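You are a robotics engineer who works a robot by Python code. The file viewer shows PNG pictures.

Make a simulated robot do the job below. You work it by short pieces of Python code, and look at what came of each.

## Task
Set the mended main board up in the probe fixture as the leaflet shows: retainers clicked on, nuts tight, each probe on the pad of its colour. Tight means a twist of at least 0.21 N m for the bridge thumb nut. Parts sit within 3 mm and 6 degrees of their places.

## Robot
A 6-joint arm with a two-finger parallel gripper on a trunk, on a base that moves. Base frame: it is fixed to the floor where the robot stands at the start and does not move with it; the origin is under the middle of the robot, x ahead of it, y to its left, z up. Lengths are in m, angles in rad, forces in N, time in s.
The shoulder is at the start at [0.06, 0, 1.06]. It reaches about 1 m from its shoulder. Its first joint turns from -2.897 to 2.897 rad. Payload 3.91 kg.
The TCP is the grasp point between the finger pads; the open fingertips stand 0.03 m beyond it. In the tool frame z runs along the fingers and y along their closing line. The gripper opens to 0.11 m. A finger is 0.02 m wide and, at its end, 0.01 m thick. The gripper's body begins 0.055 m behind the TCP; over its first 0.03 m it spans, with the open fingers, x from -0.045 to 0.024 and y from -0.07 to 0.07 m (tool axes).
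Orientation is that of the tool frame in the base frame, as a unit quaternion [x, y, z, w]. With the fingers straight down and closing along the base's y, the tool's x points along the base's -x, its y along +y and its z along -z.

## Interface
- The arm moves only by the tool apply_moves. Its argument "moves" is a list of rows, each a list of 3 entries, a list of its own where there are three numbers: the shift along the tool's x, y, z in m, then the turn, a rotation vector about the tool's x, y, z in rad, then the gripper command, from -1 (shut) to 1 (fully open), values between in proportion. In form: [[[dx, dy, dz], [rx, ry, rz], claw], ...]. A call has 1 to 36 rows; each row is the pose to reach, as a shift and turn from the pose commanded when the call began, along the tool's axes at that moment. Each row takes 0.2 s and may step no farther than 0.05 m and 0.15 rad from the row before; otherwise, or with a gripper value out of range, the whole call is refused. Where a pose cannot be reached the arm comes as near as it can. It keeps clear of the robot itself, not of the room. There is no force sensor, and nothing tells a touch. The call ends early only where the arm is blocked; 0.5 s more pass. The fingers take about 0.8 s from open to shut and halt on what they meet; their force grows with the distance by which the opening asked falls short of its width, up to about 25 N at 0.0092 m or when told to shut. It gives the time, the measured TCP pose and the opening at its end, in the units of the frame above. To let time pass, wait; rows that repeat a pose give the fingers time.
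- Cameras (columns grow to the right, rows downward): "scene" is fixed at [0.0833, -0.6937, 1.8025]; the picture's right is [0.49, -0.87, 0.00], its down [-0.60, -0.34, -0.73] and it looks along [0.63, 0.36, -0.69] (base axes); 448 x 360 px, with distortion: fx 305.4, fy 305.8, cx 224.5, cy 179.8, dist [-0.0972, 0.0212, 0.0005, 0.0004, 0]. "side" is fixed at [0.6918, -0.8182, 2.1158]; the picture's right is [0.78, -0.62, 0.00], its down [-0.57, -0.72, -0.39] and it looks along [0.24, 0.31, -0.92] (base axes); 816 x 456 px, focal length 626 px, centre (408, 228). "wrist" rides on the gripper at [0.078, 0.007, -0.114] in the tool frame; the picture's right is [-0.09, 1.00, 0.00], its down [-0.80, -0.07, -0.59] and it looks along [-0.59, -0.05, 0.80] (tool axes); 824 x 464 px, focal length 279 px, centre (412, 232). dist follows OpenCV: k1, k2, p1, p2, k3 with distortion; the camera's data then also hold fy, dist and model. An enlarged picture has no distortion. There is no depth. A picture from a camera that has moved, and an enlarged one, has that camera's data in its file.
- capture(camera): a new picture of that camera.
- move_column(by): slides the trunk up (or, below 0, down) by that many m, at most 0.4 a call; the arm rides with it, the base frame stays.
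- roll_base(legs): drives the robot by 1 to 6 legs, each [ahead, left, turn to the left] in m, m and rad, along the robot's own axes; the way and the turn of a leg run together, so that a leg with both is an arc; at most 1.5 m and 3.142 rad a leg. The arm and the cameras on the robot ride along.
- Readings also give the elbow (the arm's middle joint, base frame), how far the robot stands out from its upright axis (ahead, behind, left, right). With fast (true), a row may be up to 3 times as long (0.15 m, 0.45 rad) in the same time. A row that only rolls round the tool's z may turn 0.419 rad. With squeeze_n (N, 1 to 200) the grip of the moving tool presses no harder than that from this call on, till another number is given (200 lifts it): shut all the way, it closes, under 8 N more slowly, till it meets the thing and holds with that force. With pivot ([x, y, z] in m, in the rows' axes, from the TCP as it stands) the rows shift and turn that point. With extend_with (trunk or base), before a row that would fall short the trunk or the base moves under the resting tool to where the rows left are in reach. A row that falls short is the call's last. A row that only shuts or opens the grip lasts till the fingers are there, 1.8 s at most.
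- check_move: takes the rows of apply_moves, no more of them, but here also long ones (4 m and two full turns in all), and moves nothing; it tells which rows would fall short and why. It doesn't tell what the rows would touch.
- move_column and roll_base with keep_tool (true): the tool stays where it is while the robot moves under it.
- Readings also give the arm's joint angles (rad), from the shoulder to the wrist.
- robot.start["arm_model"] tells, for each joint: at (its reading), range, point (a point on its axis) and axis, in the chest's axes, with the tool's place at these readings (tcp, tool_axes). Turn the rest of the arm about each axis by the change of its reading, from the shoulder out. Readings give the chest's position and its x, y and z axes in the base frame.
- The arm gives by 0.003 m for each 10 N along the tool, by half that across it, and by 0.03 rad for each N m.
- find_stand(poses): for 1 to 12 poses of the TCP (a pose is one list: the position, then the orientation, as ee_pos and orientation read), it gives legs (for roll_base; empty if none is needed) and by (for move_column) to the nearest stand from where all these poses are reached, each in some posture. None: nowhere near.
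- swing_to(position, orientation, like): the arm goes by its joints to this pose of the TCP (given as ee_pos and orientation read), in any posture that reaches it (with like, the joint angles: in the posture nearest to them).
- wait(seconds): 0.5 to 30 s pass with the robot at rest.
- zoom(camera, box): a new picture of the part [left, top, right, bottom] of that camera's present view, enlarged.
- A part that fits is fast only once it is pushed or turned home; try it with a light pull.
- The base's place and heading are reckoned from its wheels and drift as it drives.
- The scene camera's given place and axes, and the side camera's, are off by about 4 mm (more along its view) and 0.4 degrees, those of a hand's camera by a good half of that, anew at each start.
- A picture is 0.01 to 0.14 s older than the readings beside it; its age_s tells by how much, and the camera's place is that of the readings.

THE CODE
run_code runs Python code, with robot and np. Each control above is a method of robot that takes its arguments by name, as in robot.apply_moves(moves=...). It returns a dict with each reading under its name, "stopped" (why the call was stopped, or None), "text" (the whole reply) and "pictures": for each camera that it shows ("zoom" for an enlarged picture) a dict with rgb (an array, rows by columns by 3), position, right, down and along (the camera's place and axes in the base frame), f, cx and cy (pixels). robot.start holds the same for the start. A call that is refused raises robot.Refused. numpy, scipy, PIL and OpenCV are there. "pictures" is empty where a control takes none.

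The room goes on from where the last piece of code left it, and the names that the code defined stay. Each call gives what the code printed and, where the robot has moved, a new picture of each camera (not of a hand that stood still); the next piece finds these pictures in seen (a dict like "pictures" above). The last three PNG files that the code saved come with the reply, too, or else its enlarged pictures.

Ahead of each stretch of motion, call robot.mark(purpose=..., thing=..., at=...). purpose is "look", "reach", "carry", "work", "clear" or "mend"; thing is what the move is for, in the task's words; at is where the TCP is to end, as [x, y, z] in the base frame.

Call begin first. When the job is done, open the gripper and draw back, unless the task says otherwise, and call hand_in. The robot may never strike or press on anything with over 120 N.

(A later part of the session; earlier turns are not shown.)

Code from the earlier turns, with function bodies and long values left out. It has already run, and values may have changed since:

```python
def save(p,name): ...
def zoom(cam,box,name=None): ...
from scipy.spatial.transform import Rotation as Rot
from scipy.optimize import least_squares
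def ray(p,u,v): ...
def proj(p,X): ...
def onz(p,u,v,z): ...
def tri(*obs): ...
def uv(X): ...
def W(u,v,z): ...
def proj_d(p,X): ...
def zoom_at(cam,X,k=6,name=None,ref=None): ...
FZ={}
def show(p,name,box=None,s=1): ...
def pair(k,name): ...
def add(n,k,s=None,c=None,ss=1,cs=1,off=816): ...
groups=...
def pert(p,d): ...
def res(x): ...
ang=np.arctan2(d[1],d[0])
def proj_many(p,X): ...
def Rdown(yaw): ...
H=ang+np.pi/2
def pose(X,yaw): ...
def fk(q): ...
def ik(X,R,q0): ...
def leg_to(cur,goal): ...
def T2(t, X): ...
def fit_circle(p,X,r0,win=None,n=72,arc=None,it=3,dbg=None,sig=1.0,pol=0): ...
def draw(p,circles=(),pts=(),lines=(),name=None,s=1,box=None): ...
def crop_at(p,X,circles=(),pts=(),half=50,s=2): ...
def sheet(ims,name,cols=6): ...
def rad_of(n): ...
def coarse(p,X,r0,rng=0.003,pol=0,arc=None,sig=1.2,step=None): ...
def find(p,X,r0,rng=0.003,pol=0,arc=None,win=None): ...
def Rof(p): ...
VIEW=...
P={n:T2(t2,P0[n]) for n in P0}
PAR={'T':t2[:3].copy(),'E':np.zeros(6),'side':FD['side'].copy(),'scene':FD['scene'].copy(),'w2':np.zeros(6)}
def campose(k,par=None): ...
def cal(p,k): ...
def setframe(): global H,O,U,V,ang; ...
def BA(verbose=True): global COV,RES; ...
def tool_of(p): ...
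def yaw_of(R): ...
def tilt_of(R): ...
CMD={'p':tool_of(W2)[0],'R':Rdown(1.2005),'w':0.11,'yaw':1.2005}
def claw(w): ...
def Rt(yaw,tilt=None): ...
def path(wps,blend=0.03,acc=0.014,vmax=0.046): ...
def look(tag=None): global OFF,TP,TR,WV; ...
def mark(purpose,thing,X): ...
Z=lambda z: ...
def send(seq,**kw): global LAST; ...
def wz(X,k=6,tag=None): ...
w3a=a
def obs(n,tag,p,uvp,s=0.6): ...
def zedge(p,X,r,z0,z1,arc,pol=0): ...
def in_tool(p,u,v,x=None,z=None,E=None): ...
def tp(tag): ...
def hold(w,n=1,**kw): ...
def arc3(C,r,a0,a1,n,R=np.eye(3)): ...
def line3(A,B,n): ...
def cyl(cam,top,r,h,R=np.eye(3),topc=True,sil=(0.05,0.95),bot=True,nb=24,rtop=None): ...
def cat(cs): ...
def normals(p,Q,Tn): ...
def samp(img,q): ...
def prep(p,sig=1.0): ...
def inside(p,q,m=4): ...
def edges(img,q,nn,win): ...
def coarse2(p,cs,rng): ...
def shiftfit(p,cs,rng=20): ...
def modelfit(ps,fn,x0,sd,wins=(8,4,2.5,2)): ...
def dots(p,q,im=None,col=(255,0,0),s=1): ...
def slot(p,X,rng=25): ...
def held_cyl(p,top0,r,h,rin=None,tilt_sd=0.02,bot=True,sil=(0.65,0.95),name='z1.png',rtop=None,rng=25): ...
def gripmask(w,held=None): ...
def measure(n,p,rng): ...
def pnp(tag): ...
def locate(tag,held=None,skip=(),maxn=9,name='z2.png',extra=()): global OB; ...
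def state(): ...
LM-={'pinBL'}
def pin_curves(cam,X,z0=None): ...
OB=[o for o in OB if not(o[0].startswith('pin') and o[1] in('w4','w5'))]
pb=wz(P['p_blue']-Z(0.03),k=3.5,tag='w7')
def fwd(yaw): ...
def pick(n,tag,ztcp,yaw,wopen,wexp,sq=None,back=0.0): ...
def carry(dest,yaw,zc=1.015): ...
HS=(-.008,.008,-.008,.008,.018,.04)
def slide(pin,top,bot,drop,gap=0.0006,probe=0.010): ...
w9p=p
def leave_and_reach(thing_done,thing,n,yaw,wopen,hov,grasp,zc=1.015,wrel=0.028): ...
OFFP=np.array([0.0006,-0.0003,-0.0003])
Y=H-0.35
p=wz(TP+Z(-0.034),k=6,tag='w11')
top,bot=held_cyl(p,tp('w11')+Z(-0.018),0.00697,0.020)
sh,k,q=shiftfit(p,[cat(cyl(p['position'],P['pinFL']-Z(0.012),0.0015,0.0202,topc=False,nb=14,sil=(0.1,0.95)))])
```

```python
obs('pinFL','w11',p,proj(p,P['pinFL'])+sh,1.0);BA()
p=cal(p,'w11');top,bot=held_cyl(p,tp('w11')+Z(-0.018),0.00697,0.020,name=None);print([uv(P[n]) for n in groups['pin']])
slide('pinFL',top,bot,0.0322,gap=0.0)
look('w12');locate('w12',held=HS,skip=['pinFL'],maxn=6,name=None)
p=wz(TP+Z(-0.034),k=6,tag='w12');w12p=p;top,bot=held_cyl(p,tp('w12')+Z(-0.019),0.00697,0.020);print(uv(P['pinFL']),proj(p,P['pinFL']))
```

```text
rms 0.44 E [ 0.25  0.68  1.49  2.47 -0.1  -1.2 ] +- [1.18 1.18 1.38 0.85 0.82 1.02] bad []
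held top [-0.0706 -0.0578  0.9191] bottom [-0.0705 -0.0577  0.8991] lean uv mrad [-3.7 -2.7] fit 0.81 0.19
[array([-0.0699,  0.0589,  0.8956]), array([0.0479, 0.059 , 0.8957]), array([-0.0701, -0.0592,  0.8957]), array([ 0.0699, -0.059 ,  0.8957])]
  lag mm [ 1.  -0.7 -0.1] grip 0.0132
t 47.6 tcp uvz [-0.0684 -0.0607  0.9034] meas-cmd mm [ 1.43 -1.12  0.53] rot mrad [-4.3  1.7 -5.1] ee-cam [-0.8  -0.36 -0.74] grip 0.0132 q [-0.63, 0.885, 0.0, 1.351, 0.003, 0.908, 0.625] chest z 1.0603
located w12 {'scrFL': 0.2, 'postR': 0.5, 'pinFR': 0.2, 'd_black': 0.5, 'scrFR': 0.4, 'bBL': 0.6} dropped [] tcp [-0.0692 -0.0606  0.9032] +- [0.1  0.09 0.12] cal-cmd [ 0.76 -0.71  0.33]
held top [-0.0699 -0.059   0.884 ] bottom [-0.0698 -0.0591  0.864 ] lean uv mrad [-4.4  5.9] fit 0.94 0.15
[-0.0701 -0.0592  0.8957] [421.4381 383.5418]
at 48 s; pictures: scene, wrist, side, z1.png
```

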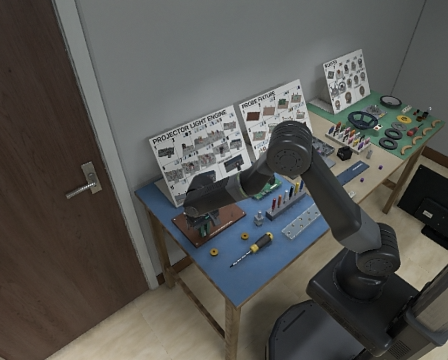

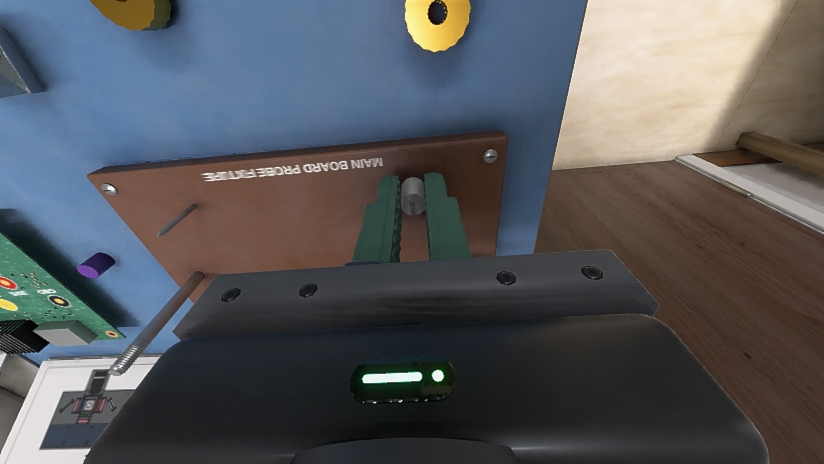

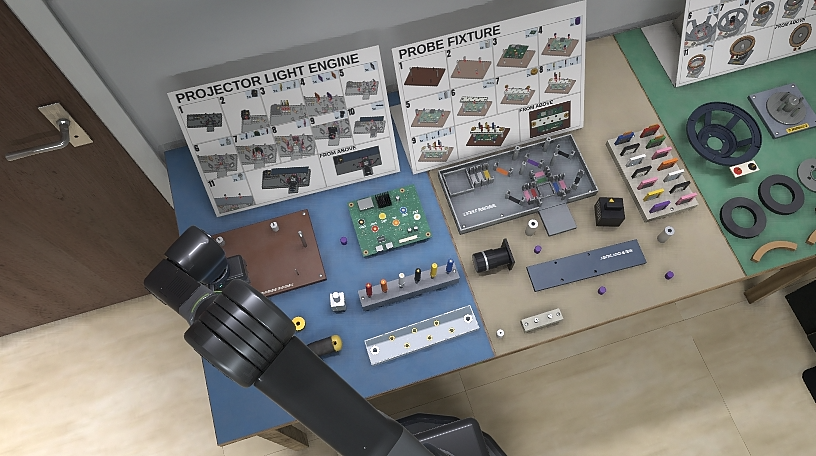

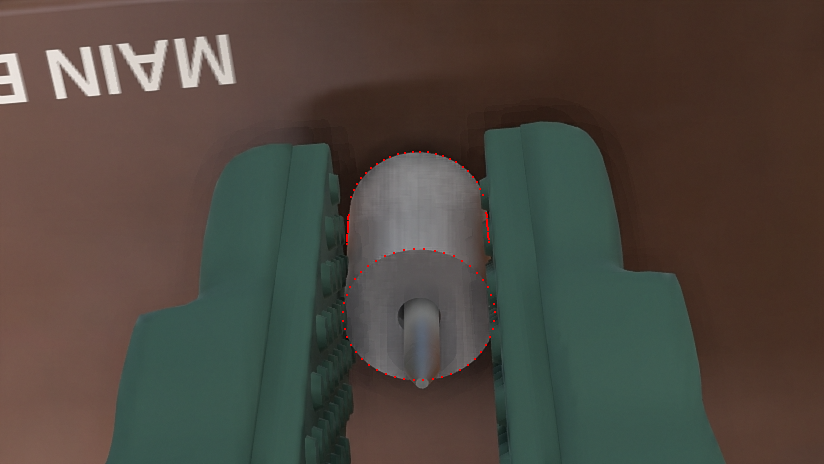

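```python
obs('pinFL','w12',w12p,(422.2,383.5),1.0);LM.discard('pinFL')
Y=H-0.35
leave_and_reach('spacer','spacer','sp3',Y,0.03,P['sp3']+Z(0.06),P['sp3']+Z(0.018))
look('w13');locate('w13',name=None);save(WV,'z3.png')
assert np.abs(tp('w13')-P['sp3'])[:2].max()<0.003
pick('sp3','w13',0.888,Y,0.03,0.014)
mark('carry','spacer',np.r_[P['pinFR'][:2],0.902])
carry(P['pinFR']+Z(0.005+0.038)-OFFP,H,1.025);look('w14');locate('w14',held=HS,skip=['pinFR'])
p=wz(TP+Z(-0.034),k=6,tag='w14');top,bot=held_cyl(p,tp('w14')+Z(-0.018),0.00697,0.020);print(uv(P['pinFR']))
sh,k,q=shiftfit(p,[cat(cyl(p['position'],P['pinFR']-Z(0.012),0.0015,0.0202,topc=False,nb=14,sil=(0.1,0.95)))]);print('pin shift px',sh,k)
```

```text
t 53.4 tcp uvz [ 0.4301 -0.3052  0.9312] meas-cmd mm [-1.28 -0.45  0.76] rot mrad [ 0.4 -1.2 -1.5] ee-cam [ 1.1  -0.81  0.31] grip 0.0291 q [0.548, 0.501, 0.0, 2.039, -0.002, 0.6, -0.204] chest z 1.0594
located w13 {'brR': 0.6, 'sp3': 0.1, 'h_white': 0.8, 'h_blue': 0.3, 'h_orange': 0.6, 'h_yellow': 0.5, 'h_red': 0.2, 'h_black': 0.1} dropped [] tcp [ 0.4306 -0.3056  0.9308] +- [0.1  0.12 0.18] cal-cmd [-0.93 -0.98  0.32]
grip 0.0129
t 59.7 tcp uvz [ 0.0706 -0.0584  0.9399] meas-cmd mm [1.5  0.05 0.9 ] rot mrad [ 2.6  0.4 -0.6] ee-cam [ 0.18 -1.45  0.43] grip 0.0129 q [-0.4, 0.737, 0.0, 1.515, 0.002, 0.888, 0.393] chest z 1.0609
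located w14 {'scrFR': 1.6, 'bFL': 0.4, 'postL': 0.4, 'd_black': 0.3, 'd_red': 0.3, 'd_yellow': 0.2, 'ret0': 0.5, 'd_orange': 0.3, 'd_blue': 0.3} dropped [] tcp [ 0.0704 -0.0591  0.9402] +- [0.1  0.09 0.08] cal-cmd [ 1.05 -0.54  1.23]
held top [ 0.0697 -0.06    0.9226] bottom [ 0.0697 -0.0599  0.9026] lean uv mrad [ 0.1 -2.4] fit 0.8 0.22
[ 0.0699 -0.059   0.8957]
pin shift px [-1.1864  0.9521] 0.8571428571428571
at 60 s; pictures: scene, wrist, side, z3.png, z2.png, z1.png
```

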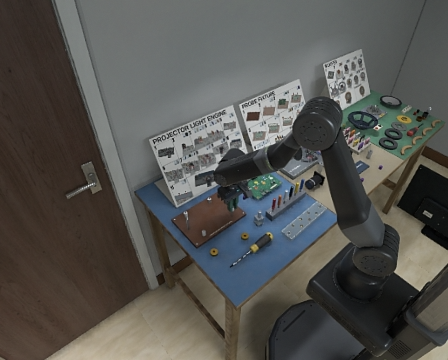

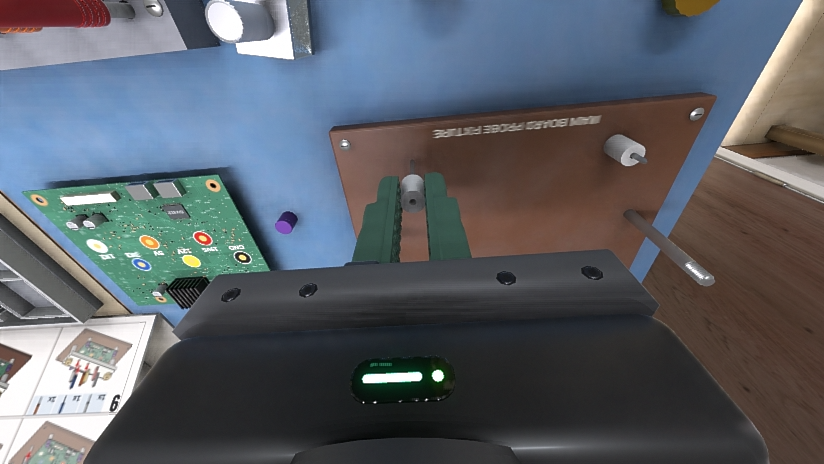

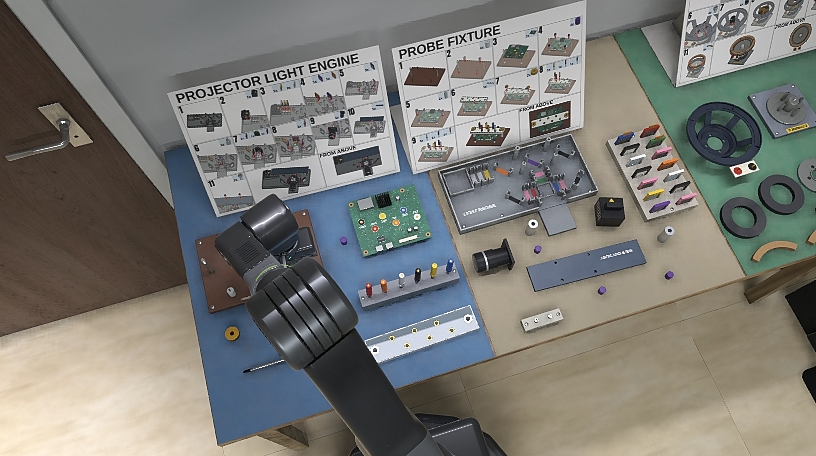

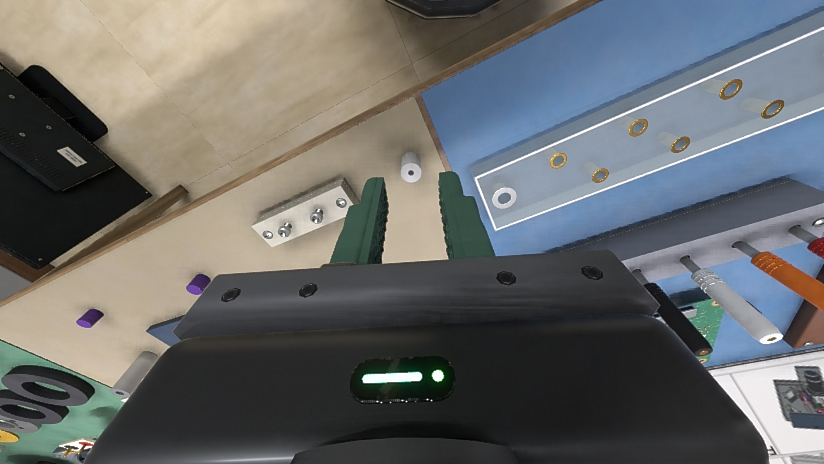

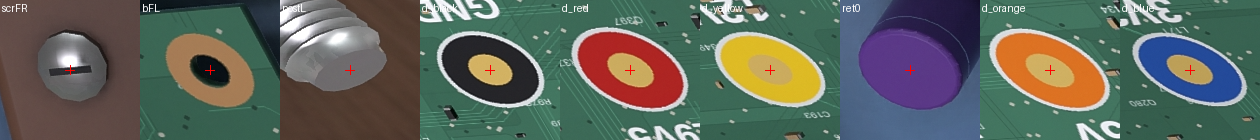

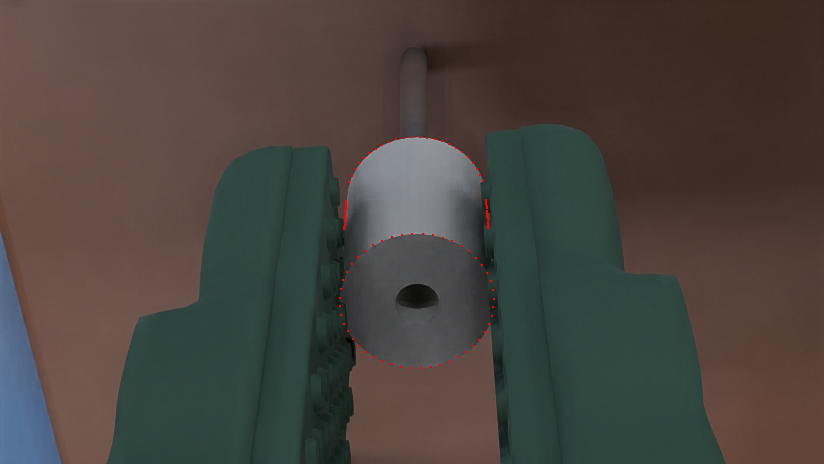

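```python
obs('pinFR','w14',p,proj(p,P['pinFR'])+sh,1.0)
slide('pinFR',top,bot,0.0322,gap=0.0003)
look('w15');locate('w15',held=HS,skip=['pinFR'],maxn=6,name=None)
p=wz(TP+Z(-0.034),k=6,tag='w15');w15p=p;top,bot=held_cyl(p,tp('w15')+Z(-0.018),0.00697,0.020);print(uv(P['pinFR']),proj(p,P['pinFR']))
bc=(P['bBL']+P['bFR'])/2
w15b=wz(bc,k=2.6,tag='w15');show(w15b,'z2.png',s=1.5)
sb=cal(FZ['side','board'],'side');cb=cal(FZ['scene','board'],'scene')
for nm_,s_,c_ in (('hsBL',(479,116),(291,258)),('hsBR',(595,88),(352,221)),('hsFR',(626,188),(399,258)),('hsFL',(511,219),(339,298)),('canBL',(318.5,172),(210,312)),('canBR',(441,140),(271,274)),('canFR',(468,222),(312,306)),('canFL',(345,256),(252,346))):
    X,e=tri((sb,s_[0]/1.5,s_[1]/1.5),(cb,c_[0]/2,c_[1]/2));print(nm_,uv(X),uv(X)-uv(bc),np.round(e,4))
for s_ in ((226,186),(830,19),(998,493),(373,674),(513,240),(628,210),(684,140),(790,428),(846,412)): print(s_,uv(onz(sb,s_[0]/1.5,s_[1]/1.5,bc[2]))-uv(bc))
print(uv(bc))
```

```text
lag mm [ 0.7 -0.3  1.5] grip 0.0129
t 61.8 tcp uvz [ 0.0707 -0.0579  0.9021] meas-cmd mm [ 1.13 -0.3   1.95] rot mrad [ 2.1 -1.2 -3.6] ee-cam [-1.4  -0.99  0.51] grip 0.0129 q [-0.4, 0.808, 0.0, 1.529, 0.0, 0.803, 0.393] chest z 1.0609
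located w15 {'scrFR': 1.7, 'bFL': 0.2, 'postL': 0.0, 'd_red': 0.4, 'ret0': 0.6, 'd_yellow': 0.1} dropped [] tcp [ 0.0702 -0.0584  0.9015] +- [0.12 0.08 0.07] cal-cmd [ 0.54 -0.62  1.36]
held top [ 0.0695 -0.0594  0.8841] bottom [ 0.0695 -0.0593  0.8641] lean uv mrad [-0.2 -2.1] fit 0.89 0.18
[ 0.0699 -0.059   0.8957] [412.1029 376.9047]
hsBL [0.2757 0.0657 0.8771] [-0.0138  0.0608  0.0114] [0.0007 0.0007]
hsBR [0.3045 0.0627 0.8812] [0.0149 0.0578 0.0155] [0.0006 0.0006]
hsFR [0.3037 0.0355 0.881 ] [0.0141 0.0306 0.0154] [0.0003 0.0003]
hsFL [0.2752 0.0381 0.8759] [-0.0143  0.0332  0.0102] [0.0002 0.0002]
canBL [0.2341 0.0646 0.8747] [-0.0555  0.0597  0.009 ] [0. 0.]
canBR [0.2649 0.0639 0.8759] [-0.0247  0.059   0.0102] [0.0003 0.0003]
canFR [0.2649 0.0412 0.8754] [-0.0246  0.0363  0.0097] [0.0007 0.0007]
canFL [0.2342 0.0414 0.874 ] [-0.0554  0.0366  0.0084] [0.0002 0.0002]
(226, 186) [-0.0777  0.0672 -0.    ]
(830, 19) [ 0.0779  0.0668 -0.    ]
(998, 493) [ 0.0778 -0.0668 -0.    ]
(373, 674) [-0.078  -0.0667 -0.    ]
(513, 240) [-0.0145  0.0322 -0.    ]
(628, 210) [ 0.0147  0.0315 -0.    ]
(684, 140) [ 0.0334  0.0457 -0.    ]
(790, 428) [ 0.0353 -0.0357 -0.    ]
(846, 412) [ 0.0494 -0.0358 -0.    ]
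[0.2896 0.0049 0.8657]
at 62 s; pictures: scene, wrist, side, z1.png, z2.png
```

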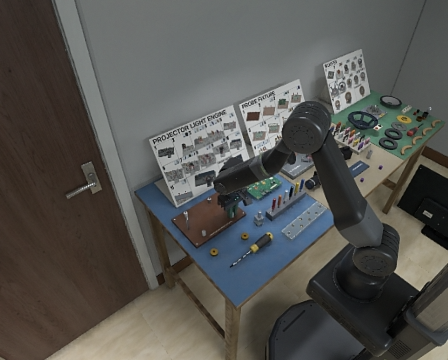

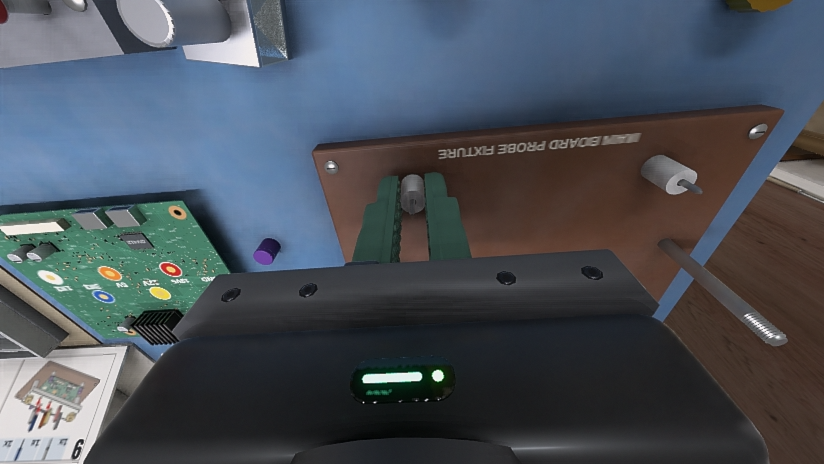

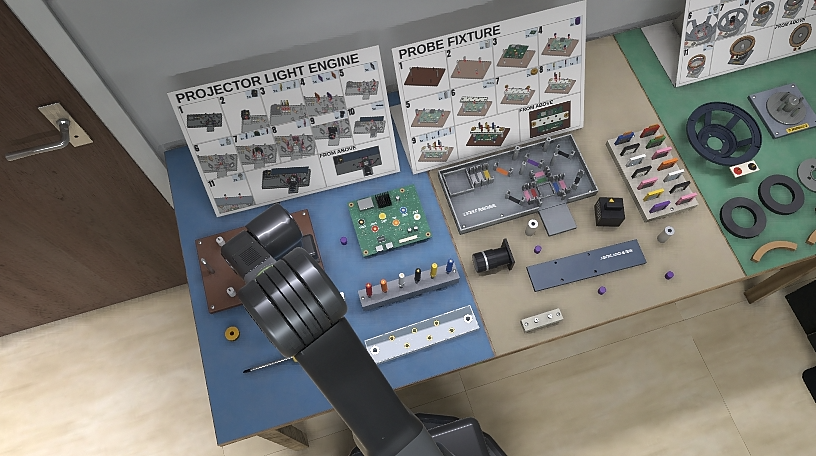

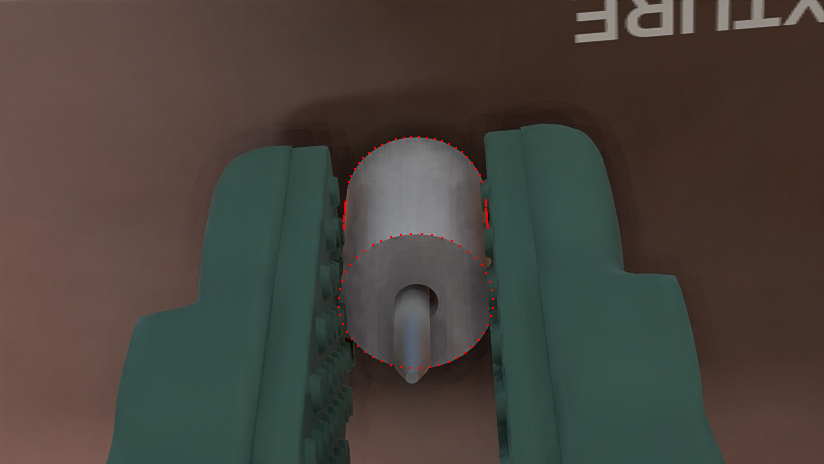

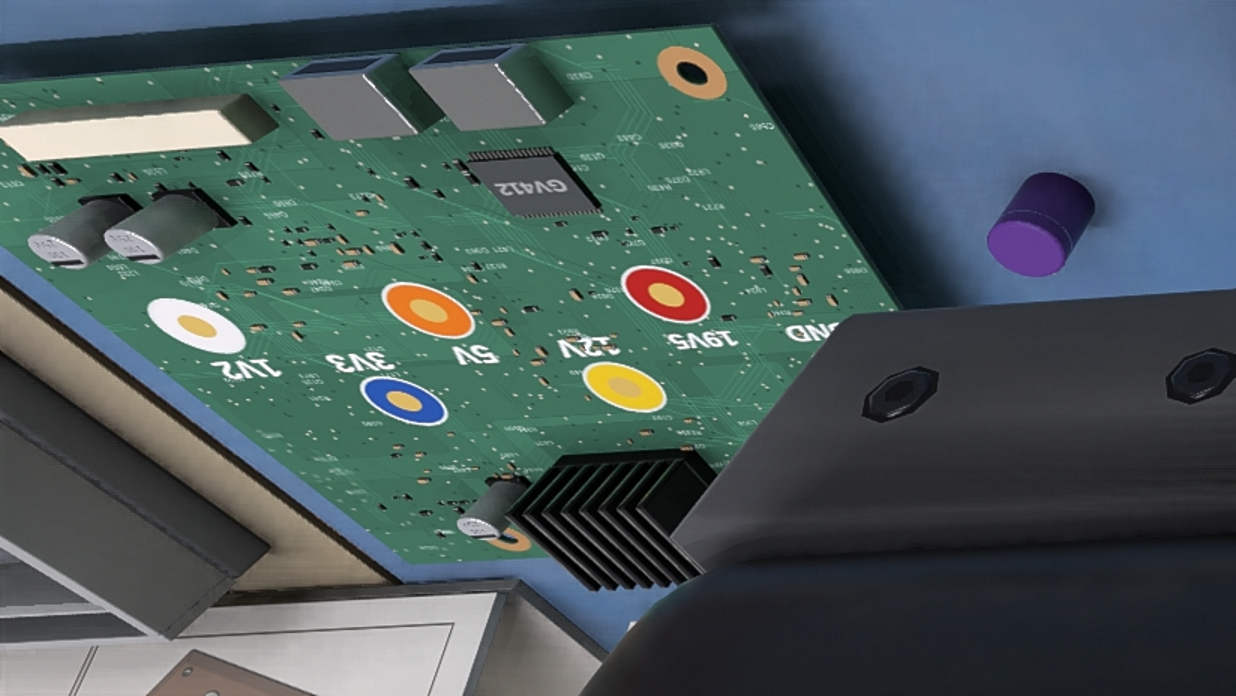

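```python
obs('pinFR','w15',w15p,(412.2,377.5),1.0);LM.discard('pinFR')
for q in ((213,259),(604,226)): print(in_tool(w3a,*q,z=0.03)*1000,in_tool(w3a,*q,x=0.01)*1000)
d=(P['bFR']-P['bFL']);bang=np.arctan2(d[1],d[0]);print(bang-ang)
bu=np.array([np.cos(bang),np.sin(bang),0]);bv=np.array([-np.sin(bang),np.cos(bang),0])
hs=bc+bv*0.0455;YB=bang
leave_and_reach('spacer','main board','',YB,0.046,hs+Z(0.075),hs+Z(0.033),zc=1.0)
look('w16');locate('w16',maxn=10)
p=wz(hs+Z(0.01),k=4,tag='w16');w16p=p
c=[hs+bu*a+bv*b+Z(0.015) for a,b in((-.0145,-.014),(.0145,-.014),(.0145,.014),(-.0145,.014))]
draw(p,pts=c+[x-Z(0.015) for x in c],name='z1.png',s=1.5)
```

```text
[ 11.0905 -17.4753  30.    ] [ 10.     -17.8787  32.3756]
[11.2639 18.8685 30.    ] [10.     19.0979 32.7606]
0.00025095846666689514
t 66.8 tcp uvz [0.2917 0.0489 0.9404] meas-cmd mm [ 2.1  -2.49 -0.55] rot mrad [-3.1 -3.1  1.1] ee-cam [-2.38  1.57  0.47] grip 0.0455 q [0.028, 0.908, 0.0, 1.168, -0.003, 1.066, 1.534] chest z 1.0603
located w16 {'d_yellow': 0.1, 'bBR': 0.1, 'd_red': 0.4, 'd_black': 0.1, 'bBL': 0.5, 'bFL': 0.1, 'h_blue': 0.2, 'brR': 0.8, 'h_white': 0.2} dropped [] tcp [0.2903 0.0475 0.9404] +- [0.08 0.06 0.14] cal-cmd [ 0.28 -3.25 -0.59]
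at 67 s; pictures: scene, wrist, side, z2.png, z1.png
```

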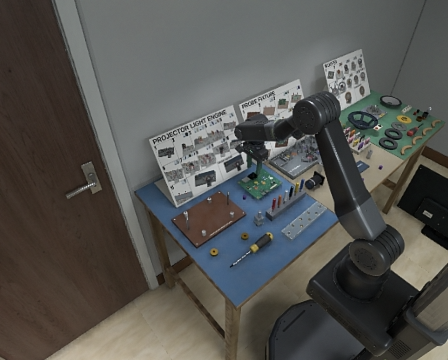

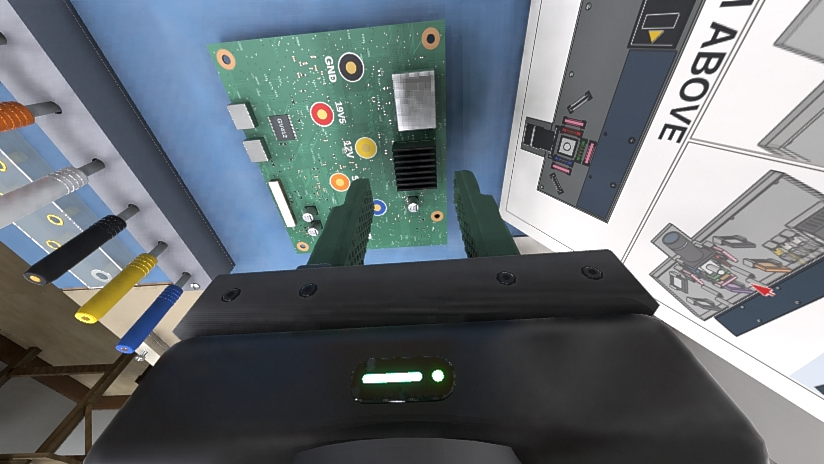

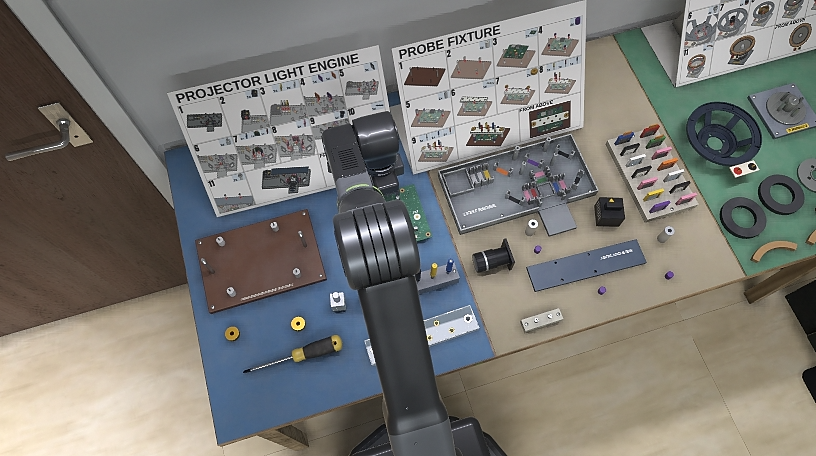

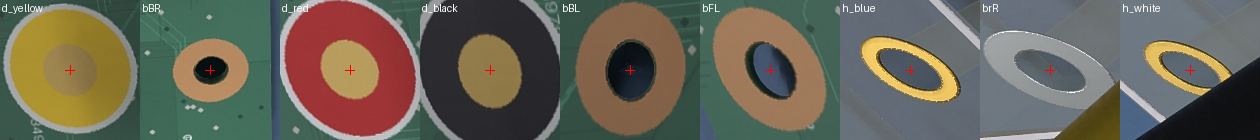

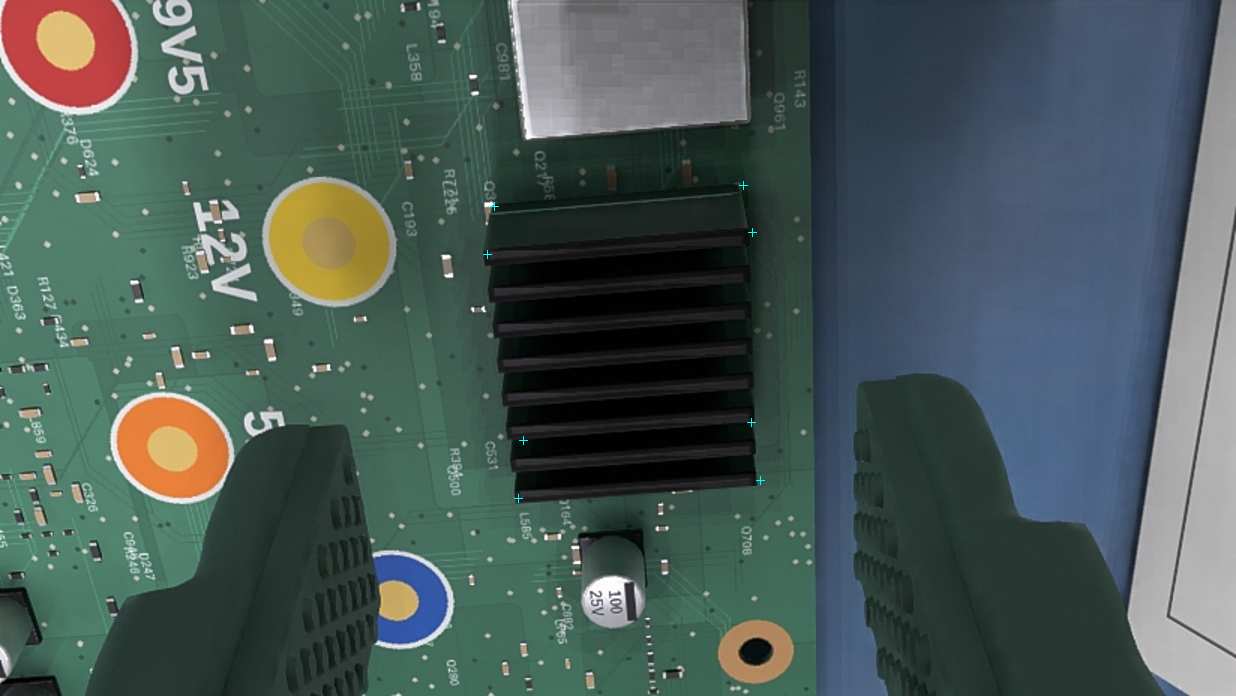

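```python
BA()
def setboard():
    global bc,bu,bv,bang
    bc=(P['bBL']+P['bFR'])/2;d=(P['bFR']-P['bFL']);bang=np.arctan2(d[1],d[0])
    bu=np.array([np.cos(bang),np.sin(bang),0]);bv=np.array([-np.sin(bang),np.cos(bang),0])
setboard();BM={n:np.array([(P[n]-bc)@bu,(P[n]-bc)@bv,0]) for n in groups['b']};print({n:(v*1000).round(2) for n,v in BM.items()})
for q in ((213,259),(604,226)): print(in_tool(w3a,*q,z=0.03)*1000,in_tool(w3a,*q,x=0.01)*1000)
hs=bc+bv*0.045;off=tp('w16')-CMD['p'];print(off*1000,bc[2])
send(path([(hs+Z(0.034)-off,YB,0.042,0.018)]));hold(0.0);print(LAST['gripper_width'])
assert 0.024<LAST['gripper_width']<0.030
LM-=set(groups['b'])
mark('carry','main board',W(0,0.045,0.886+0.034))
send(path([(CMD['p']+Z(0.02),YB,0,0.012)]));look('w17');locate('w17',skip=[n for n in LM if not n.startswith(('h_','br'))],name=None)
def fit_rigid(model,c0,a0,views,rads,rng=0.003,name='z1.png',skipbad=True):
    """model: name->local xyz; views: list of (calibrated picture, [names]); returns centre, R"""
    x=np.r_[c0,0,0,a0]
    def PR(x): return x[:3],Rot.from_rotvec([x[3],x[4],0]).as_matrix()@Rot.from_rotvec([0,0,x[5]]).as_matrix()
    for rg in (rng,0.0007):
        c,R=PR(x);ob=[];ims=[]
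        for p,ns in views:
            for n in ns:
                X=c+R@model[n];r0,pol=rads(n)
                if not inside(p,proj(p,X)[None],10).all(): continue
                cc,rad,e,k=find(p,X,r0,rg,pol)
                if k>0.65 and abs(rad-r0)<0.06*r0+0.0001: ob.append((n,p,proj(p,cc)));ims.append(crop_at(p,cc,[(cc,rad)],half=70,s=1))
        def f(y):
            c,R=PR(y);return np.r_[np.concatenate([(proj(p,c+R@model[n])-q)/np.hypot(0.4,0.00008*p['f']/np.linalg.norm(c-p['position'])) for n,p,q in ob]),(y[:3]-c0)/0.005,y[3:5]/0.03,(y[5]-a0)/0.03]
        so=least_squares(f,x,x_scale=1e-4);so=least_squares(f,so.x,loss='cauchy',f_scale=2,x_scale=1e-4);x=so.x
    c,R=PR(x);sd=np.sqrt(np.diag(np.linalg.inv(so.jac.T@so.jac)))
    print('rigid',uv(c),'yaw mrad',round((x[5]-ang)*1000,1),'slope u,v mrad',(np.array([R[2,0],R[2,1]])*1000).round(1),'sd',(sd*1000).round(2),[(o[0],round(float(np.abs(e).max()),1)) for o,e in zip(ob,so.fun[:-6].reshape(-1,2))])
    if name: sheet(ims,name,9)
    return c,R
def board_views(tag,c,R,names=('bBL','bFL','bBR','d_black','d_red','d_yellow')):
    return [(wz(c+R@BM[n],k=6,tag=tag),[n]) for n in names]
Rz=lambda a:Rot.from_rotvec([0,0,a]).as_matrix()
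c0=bc+Z(0.02);cB,RB=fit_rigid(BM,c0,bang,board_views('w17',c0,Rz(bang)),rad_of)
z=zoom_at('scene',bc,name='z3.png')
```

```text
rms 0.42 E [-0.86  0.83  1.55  2.   -0.39 -0.92] +- [0.43 0.9  1.17 0.65 0.56 0.66] bad []
{'bBL': array([-70.01,  58.94,   0.  ]), 'bBR': array([48.01, 58.95,  0.  ]), 'bFL': array([-70.04, -58.94,   0.  ]), 'bFR': array([ 70.01, -58.94,   0.  ]), 'd_black': array([-60.01,  12.05,   0.  ]), 'd_red': array([-35.94, -11.97,   0.  ]), 'd_yellow': array([-11.96,  12.06,   0.  ]), 'd_orange': array([ 12.04, -11.95,   0.  ]), 'd_blue': array([36.01, 12.09,  0.  ]), 'd_white': array([ 60.  , -11.98,   0.  ])}
[ 10.937  -18.6555  30.    ] [ 10.     -19.0024  32.0391]
[11.0977 17.7064 30.    ] [10.     17.9048 32.3945]
[ 1.7971 -2.5868 -0.5587] 0.8658056331240656
0.0273
t 70.6 tcp uvz [0.2879 0.0485 0.9201] meas-cmd mm [-0.3  -3.27 -0.25] rot mrad [-2.5  2.5 -4.4] ee-cam [-0.15  0.99  0.59] grip 0.0273 q [0.028, 0.937, 0.0, 1.176, 0.003, 1.03, 1.536] chest z 1.0603
located w17 {'h_blue': 0.2, 'brR': 0.2, 'h_white': 0.1} dropped [] tcp [0.2893 0.0492 0.9198] +- [0.33 0.48 0.36] cal-cmd [ 1.22 -3.08 -0.61]
rigid [0.2883 0.0037 0.8854] yaw mrad 0.4 slope u,v mrad [ 0.9 -0.9] sd [0.03 0.05 0.11 5.26 2.6  0.55] [('bBL', 0.3), ('bFL', 0.2), ('bBR', 0.4), ('d_black', 0.4), ('d_red', 0.2), ('d_yellow', 0.2)]
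at 71 s; pictures: scene, wrist, side, z1.png, z3.png
```

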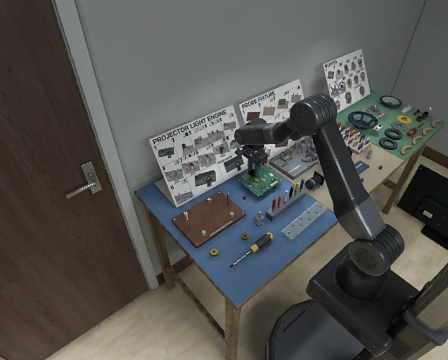

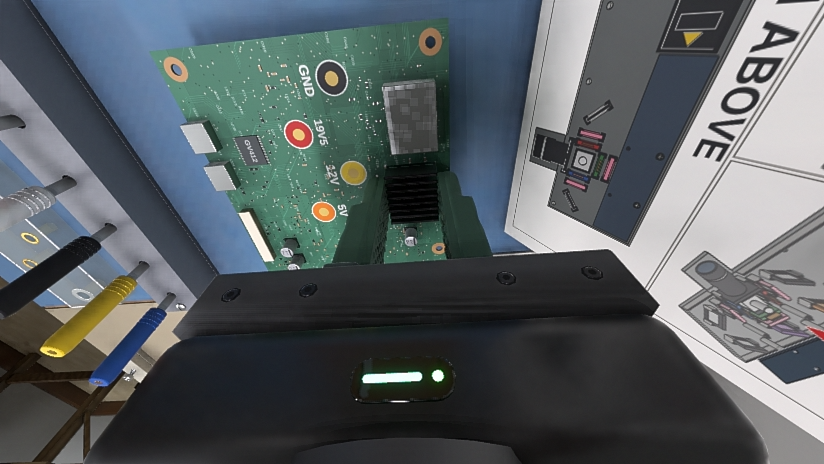

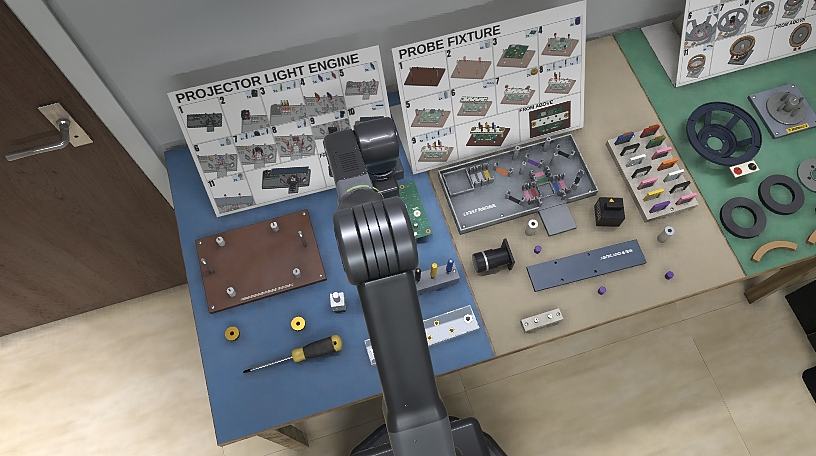

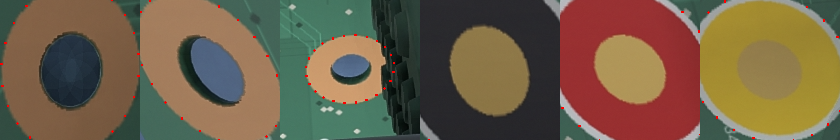

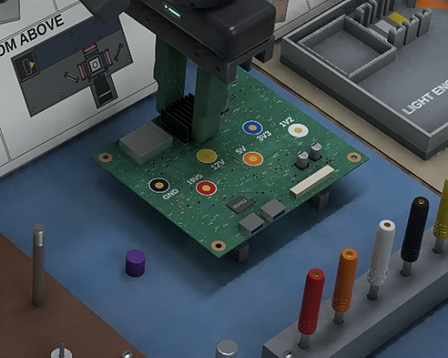

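```python
pc=(P['pinBL']+P['pinFR'])/2;print(uv(pc),[uv(P[n]) for n in groups['pin']])
dest=CMD['p']+(pc+Z(0.0016+0.006)-cB)
c=CMD['p'];zc=c[2]+(0.972-cB[2])
send(path([(np.r_[c[:2],zc],YB,0),(np.r_[dest[:2],zc],YB,0),(dest,YB,0,0.02)],blend=0.025,acc=0.009,vmax=0.035))
look('w18');locate('w18',skip=['pinBL','pinBR','pinFL','pinFR','scrFL','scrFR','scrBR','postR','ret0'])
c0=pc+Z(0.0076);w18v=board_views('w18',c0,Rz(bang));cB,RB=fit_rigid(BM,c0,bang,w18v,rad_of,name=None)
sheet([draw(w18v[0][0],pts=[P['pinBL']]),draw(w18v[2][0],pts=[P['pinBR']])],'z1.png',2)
sc=cal(zoom_at('scene',W(0,0,0.89)),'scene');draw(sc,pts=[P[n] for n in groups['pin']],name='z3.png',s=2.5)
```

```text
[0.     0.     0.8958] [array([-0.0699,  0.059 ,  0.8958]), array([0.0479, 0.059 , 0.8959]), array([-0.07  , -0.059 ,  0.8959]), array([ 0.07  , -0.0589,  0.8959])]
t 75.2 tcp uvz [0.0011 0.0467 0.9378] meas-cmd mm [ 1.77 -2.13 -0.61] rot mrad [-1.5  1.5 -2.3] ee-cam [-1.23  1.43  0.76] grip 0.0273 q [-0.436, 0.955, 0.0, 1.075, 0.003, 1.11, 2.0] chest z 1.061
located w18 {} dropped [] tcp [0.0011 0.0467 0.9378] +- [0.6 0.6 0.6] cal-cmd [ 1.77 -2.13 -0.61]
rigid [0.0003 0.0012 0.9034] yaw mrad 1.7 slope u,v mrad [ 1.6 -0.4] sd [0.03 0.05 0.11 5.22 2.58 0.54] [('bBL', 0.2), ('bFL', 0.1), ('bBR', 0.3), ('d_black', 0.3), ('d_red', 0.2), ('d_yellow', 0.1)]
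at 75 s; pictures: scene, wrist, side, z1.png, z3.png
```

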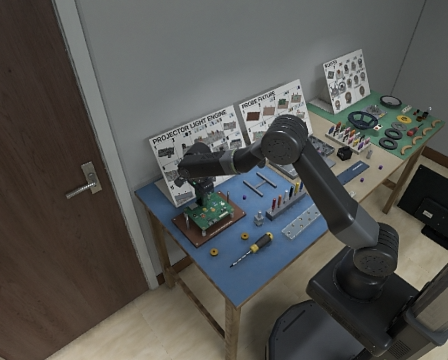

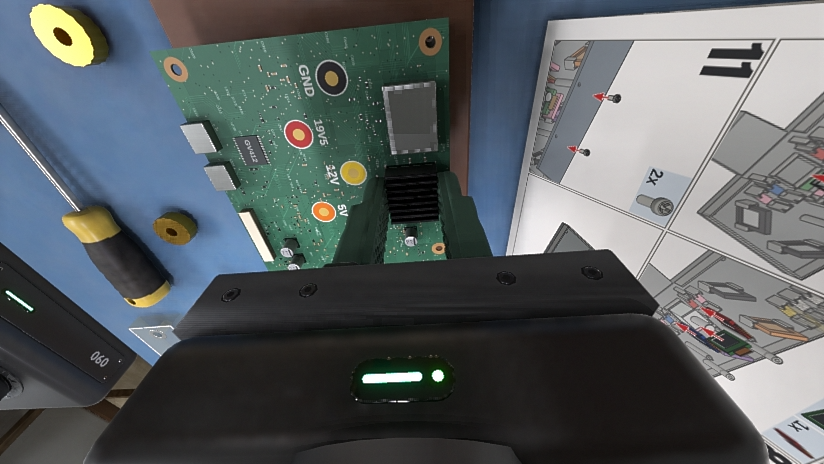

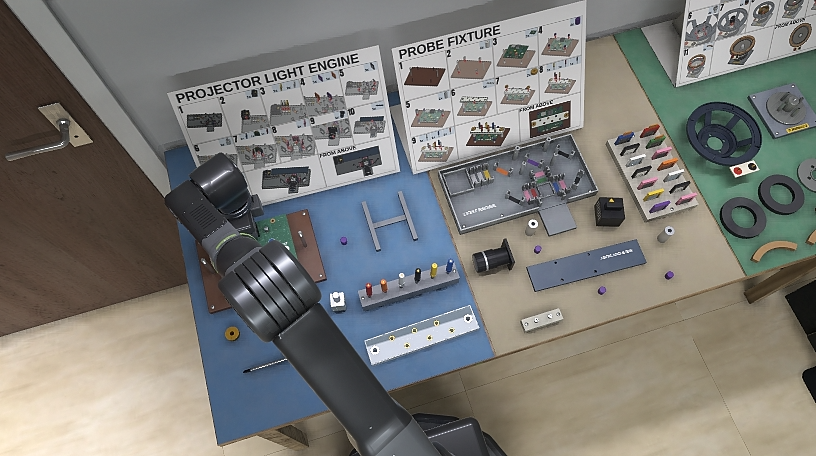

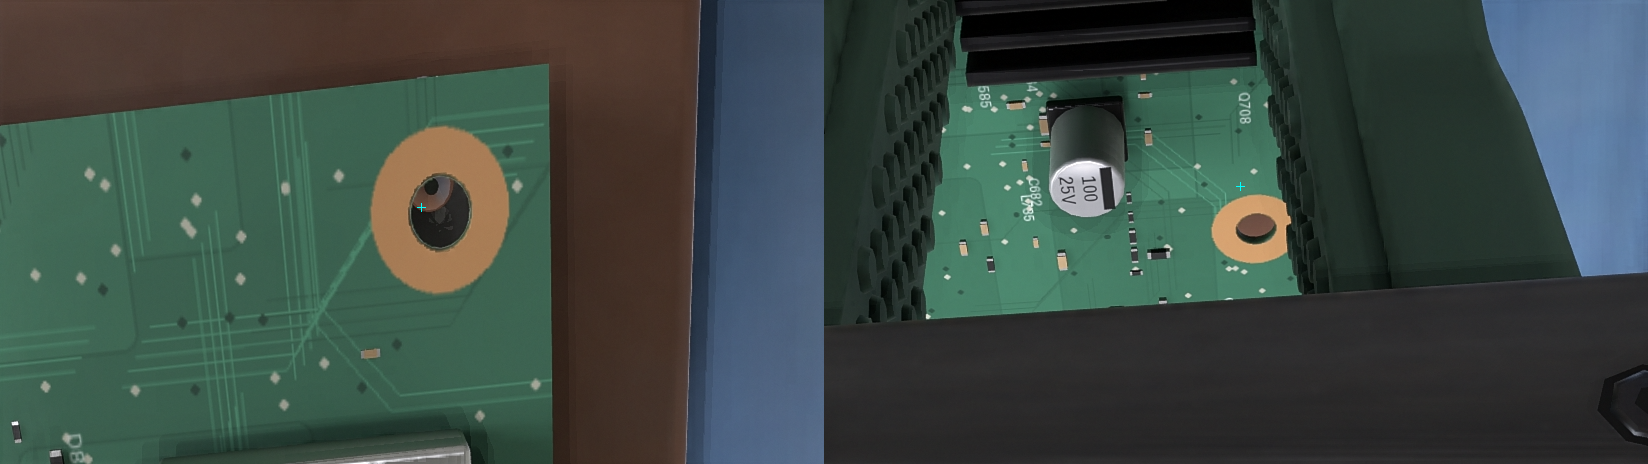

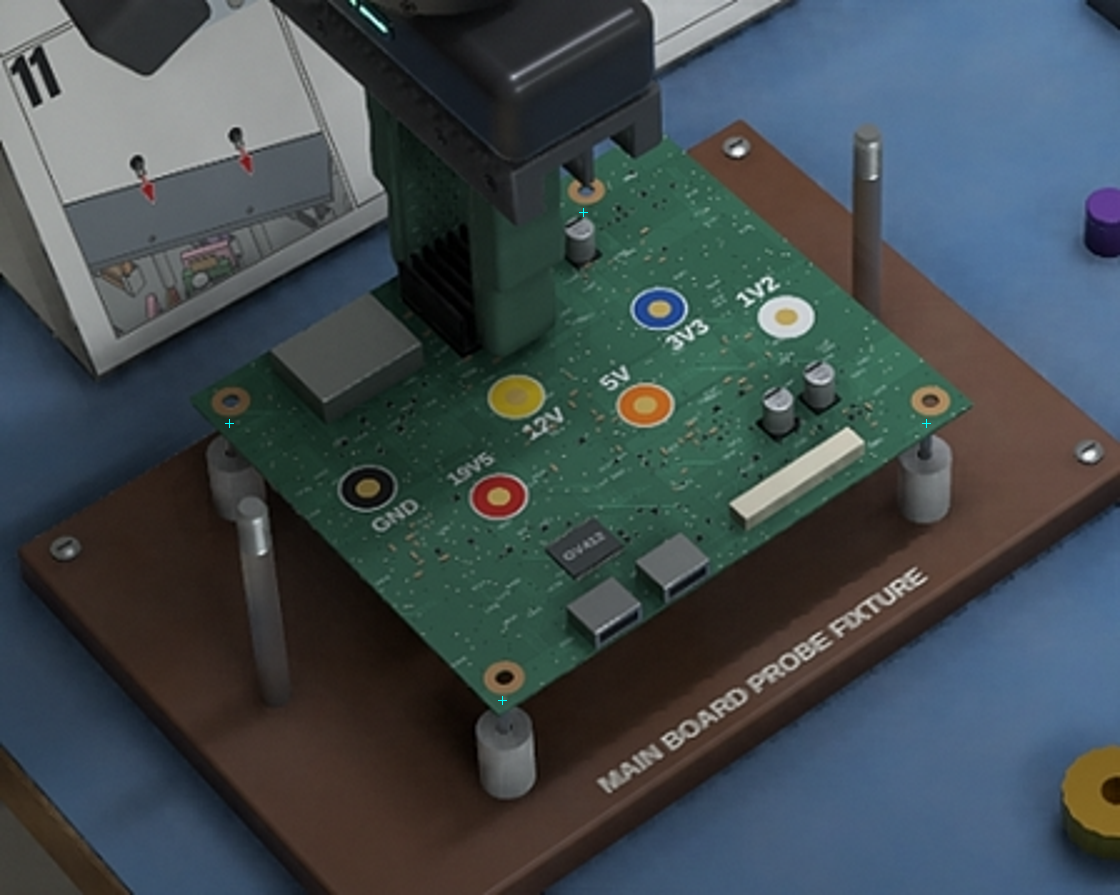

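```python
obs('pinBL','w18',w18v[0][0],(431.6,187.2),0.8);pnp('w18')
ims=[]
def nut_find(p,X,rng=0.002):
    c=coarse(p,X,0.014,rng,sig=2.5);return fit_circle(p,c,0.014,win=0.0009,n=144,it=1)
for n in ('nut0','nut1'):
    p=wz(P[n],k=6,tag='w18');c,rad,e,k=nut_find(p,P[n]);print(n,(uv(c)-uv(P[n]))*1000,rad,e,k);ims.append(draw(p,[(c,rad)]));obs(n,'w18',p,proj(p,c),2.0)
sheet(ims,'z1.png',2)
print(pnp('w18'),PAR['w18'])
cB,RB=fit_rigid(BM,cB,bang,[(cal(p,'w18'),n) for p,n in w18v],rad_of,name=None)
cS,RS=fit_rigid(BM,cB,bang,[(sc,list(BM))],rad_of,name=None)
for n in ('BL','BR','FL','FR'):
    X=cB+RB@BM['b'+n];cc,rad,e,k=find(sc,X,0.005,0.002);print(n,'wrist',(uv(X)-uv(P['pin'+n]))*1000,'scene',(uv(cc)-uv(P['pin'+n]))*1000)
```

```text
nut0 [-0.7304  1.4306  0.    ] 0.01398139599564137 0.8270101910167582 0.5902777777777778
nut1 [-0.9886  1.6558  0.    ] 0.013961355797955733 0.722232925182442 0.6666666666666666
({'pinBL': array([-7.4896, 15.9592]), 'nut0': array([-3.601 ,  5.1752]), 'nut1': array([-3.3815,  3.126 ])}, array([0.0006, 0.0006, 0.0006, 0.001 , 0.001 , 0.001 ])) [ 0. -0.  0. -0.  0.  0.]
rigid [0.0003 0.0012 0.9034] yaw mrad 1.7 slope u,v mrad [ 1.6 -0.4] sd [0.03 0.05 0.11 5.22 2.58 0.54] [('bBL', 0.2), ('bFL', 0.2), ('bBR', 0.3), ('d_black', 0.3), ('d_red', 0.2), ('d_yellow', 0.1)]
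rigid [0.0013 0.0003 0.9037] yaw mrad -0.7 slope u,v mrad [-0.1 -3.5] sd [1.07 0.72 1.49 3.78 3.65 2.12] [('bBL', 0.1), ('bBR', 0.2), ('bFL', 0.1), ('bFR', 0.1), ('d_black', 0.2), ('d_red', 0.3), ('d_yellow', 0.2), ('d_orange', 0.1), ('d_blue', 0.3), ('d_white', 0.1)]
BL wrist [0.0768 0.9999 7.4447] scene [1.3775 0.5078 7.4447]
BR wrist [0.2795 1.1561 7.5656] scene [1.4299 0.1933 7.5656]
FL wrist [0.3387 1.094  7.4447] scene [1.4834 0.7846 7.4447]
FR wrist [0.4417 1.225  7.6662] scene [1.5339 0.4531 7.6662]
at 75 s; pictures: z1.png
```

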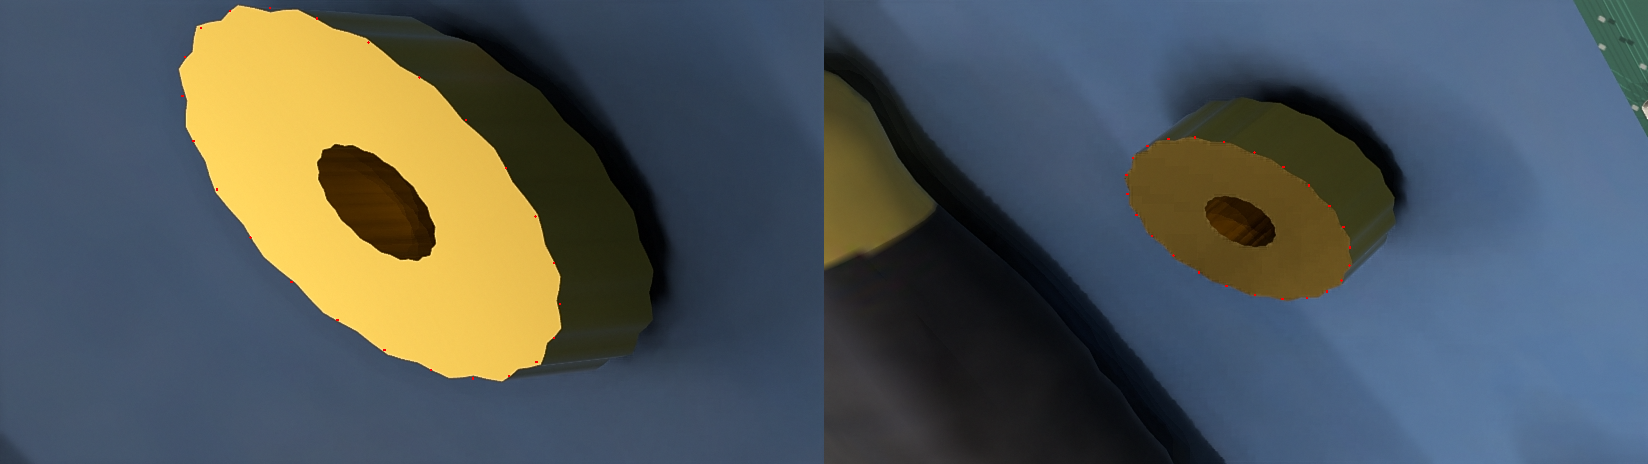

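```python
def gn(f,x,nrob,it=8,h=1e-7):
    x=np.array(x,float)
    for k in range(it):
        f0=f(x);J=np.stack([(f(x+h*e)-f0)/h for e in np.eye(len(x))],1);w=np.ones(len(f0))
        if k>1: w[:nrob]=1/(1+(f0[:nrob]/2.5)**2)
        A=J.T@(J*w[:,None]);x=x+np.linalg.solve(A,-J.T@(w*f0))
    return x,f(x),np.sqrt(np.diag(np.linalg.inv(A)))
SN=[0.0008,0.001]
def pnp(tag):
    ob=[o for o in OB if o[1]==tag]
    def f(d):
        par=dict(PAR);par[tag]=d;pos,R=campose(tag,par);r=[]
        for n,_,p,u,v,s in ob:
            Y=R.T@(P[n]-pos);sg=np.hypot(s,0.00008*p['f']/Y[2]);r+=[(p['cx']+p['f']*Y[0]/Y[2]-u)/sg,(p['cy']+p['f']*Y[1]/Y[2]-v)/sg]
        return np.r_[r,d[:3]/SN[0],d[3:]/SN[1]]
    x,e,sd=gn(f,np.zeros(6),2*len(ob));PAR[tag]=x
    return {o[0]:q for o,q in zip(ob,e[:-6].reshape(-1,2))},sd
_measure=measure
def measure(n,p,rng):
    if n.startswith('nut'):
        c,rad,e,k=nut_find(p,P[n],rng);return (proj(p,c),2.0,k) if abs(rad-0.014)<0.0003 and e<2 else None
    return _measure(n,p,rng)
print(pnp('w18'),PAR['w18'])
cB,RB=fit_rigid(BM,cB+PAR['w18'][:3],bang,[(cal(p,'w18'),n) for p,n in w18v],rad_of,name=None)
for n in ('BL','BR','FL','FR'):
    X=cB+RB@BM['b'+n];cc,rad,e,k=find(sc,X,0.005,0.002);print(n,'wrist',(uv(X)-uv(P['pin'+n]))*1000,'scene',(uv(cc)-uv(P['pin'+n]))*1000)
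```

```text
({'pinBL': array([0.0959, 0.7913]), 'nut0': array([-0.2205, -0.633 ]), 'nut1': array([-0.349 , -0.6508])}, array([0.0001, 0.0001, 0.0003, 0.001 , 0.0009, 0.0006])) [ 0.0008 -0.0013  0.0006 -0.0001  0.0003 -0.0014]
rigid [0.0014 0.0002 0.904 ] yaw mrad 0.3 slope u,v mrad [ 1.1 -0.3] sd [0.03 0.05 0.11 5.24 2.58 0.54] [('bBL', 0.2), ('bFL', 0.2), ('bBR', 0.3), ('d_black', 0.4), ('d_red', 0.2), ('d_yellow', 0.1)]
BL wrist [1.2479 0.1453 8.0404] scene [1.1126 0.0495 8.0404]
BR wrist [1.4508 0.1354 8.11  ] scene [ 1.1347 -0.2173  8.11  ]
FL wrist [1.3439 0.2393 8.0384] scene [1.2258 0.4121 8.0384]
FR wrist [1.4472 0.1732 8.1991] scene [1.2453 0.1133 8.1991]
at 75 s; pictures: none, as the robot has not moved
```

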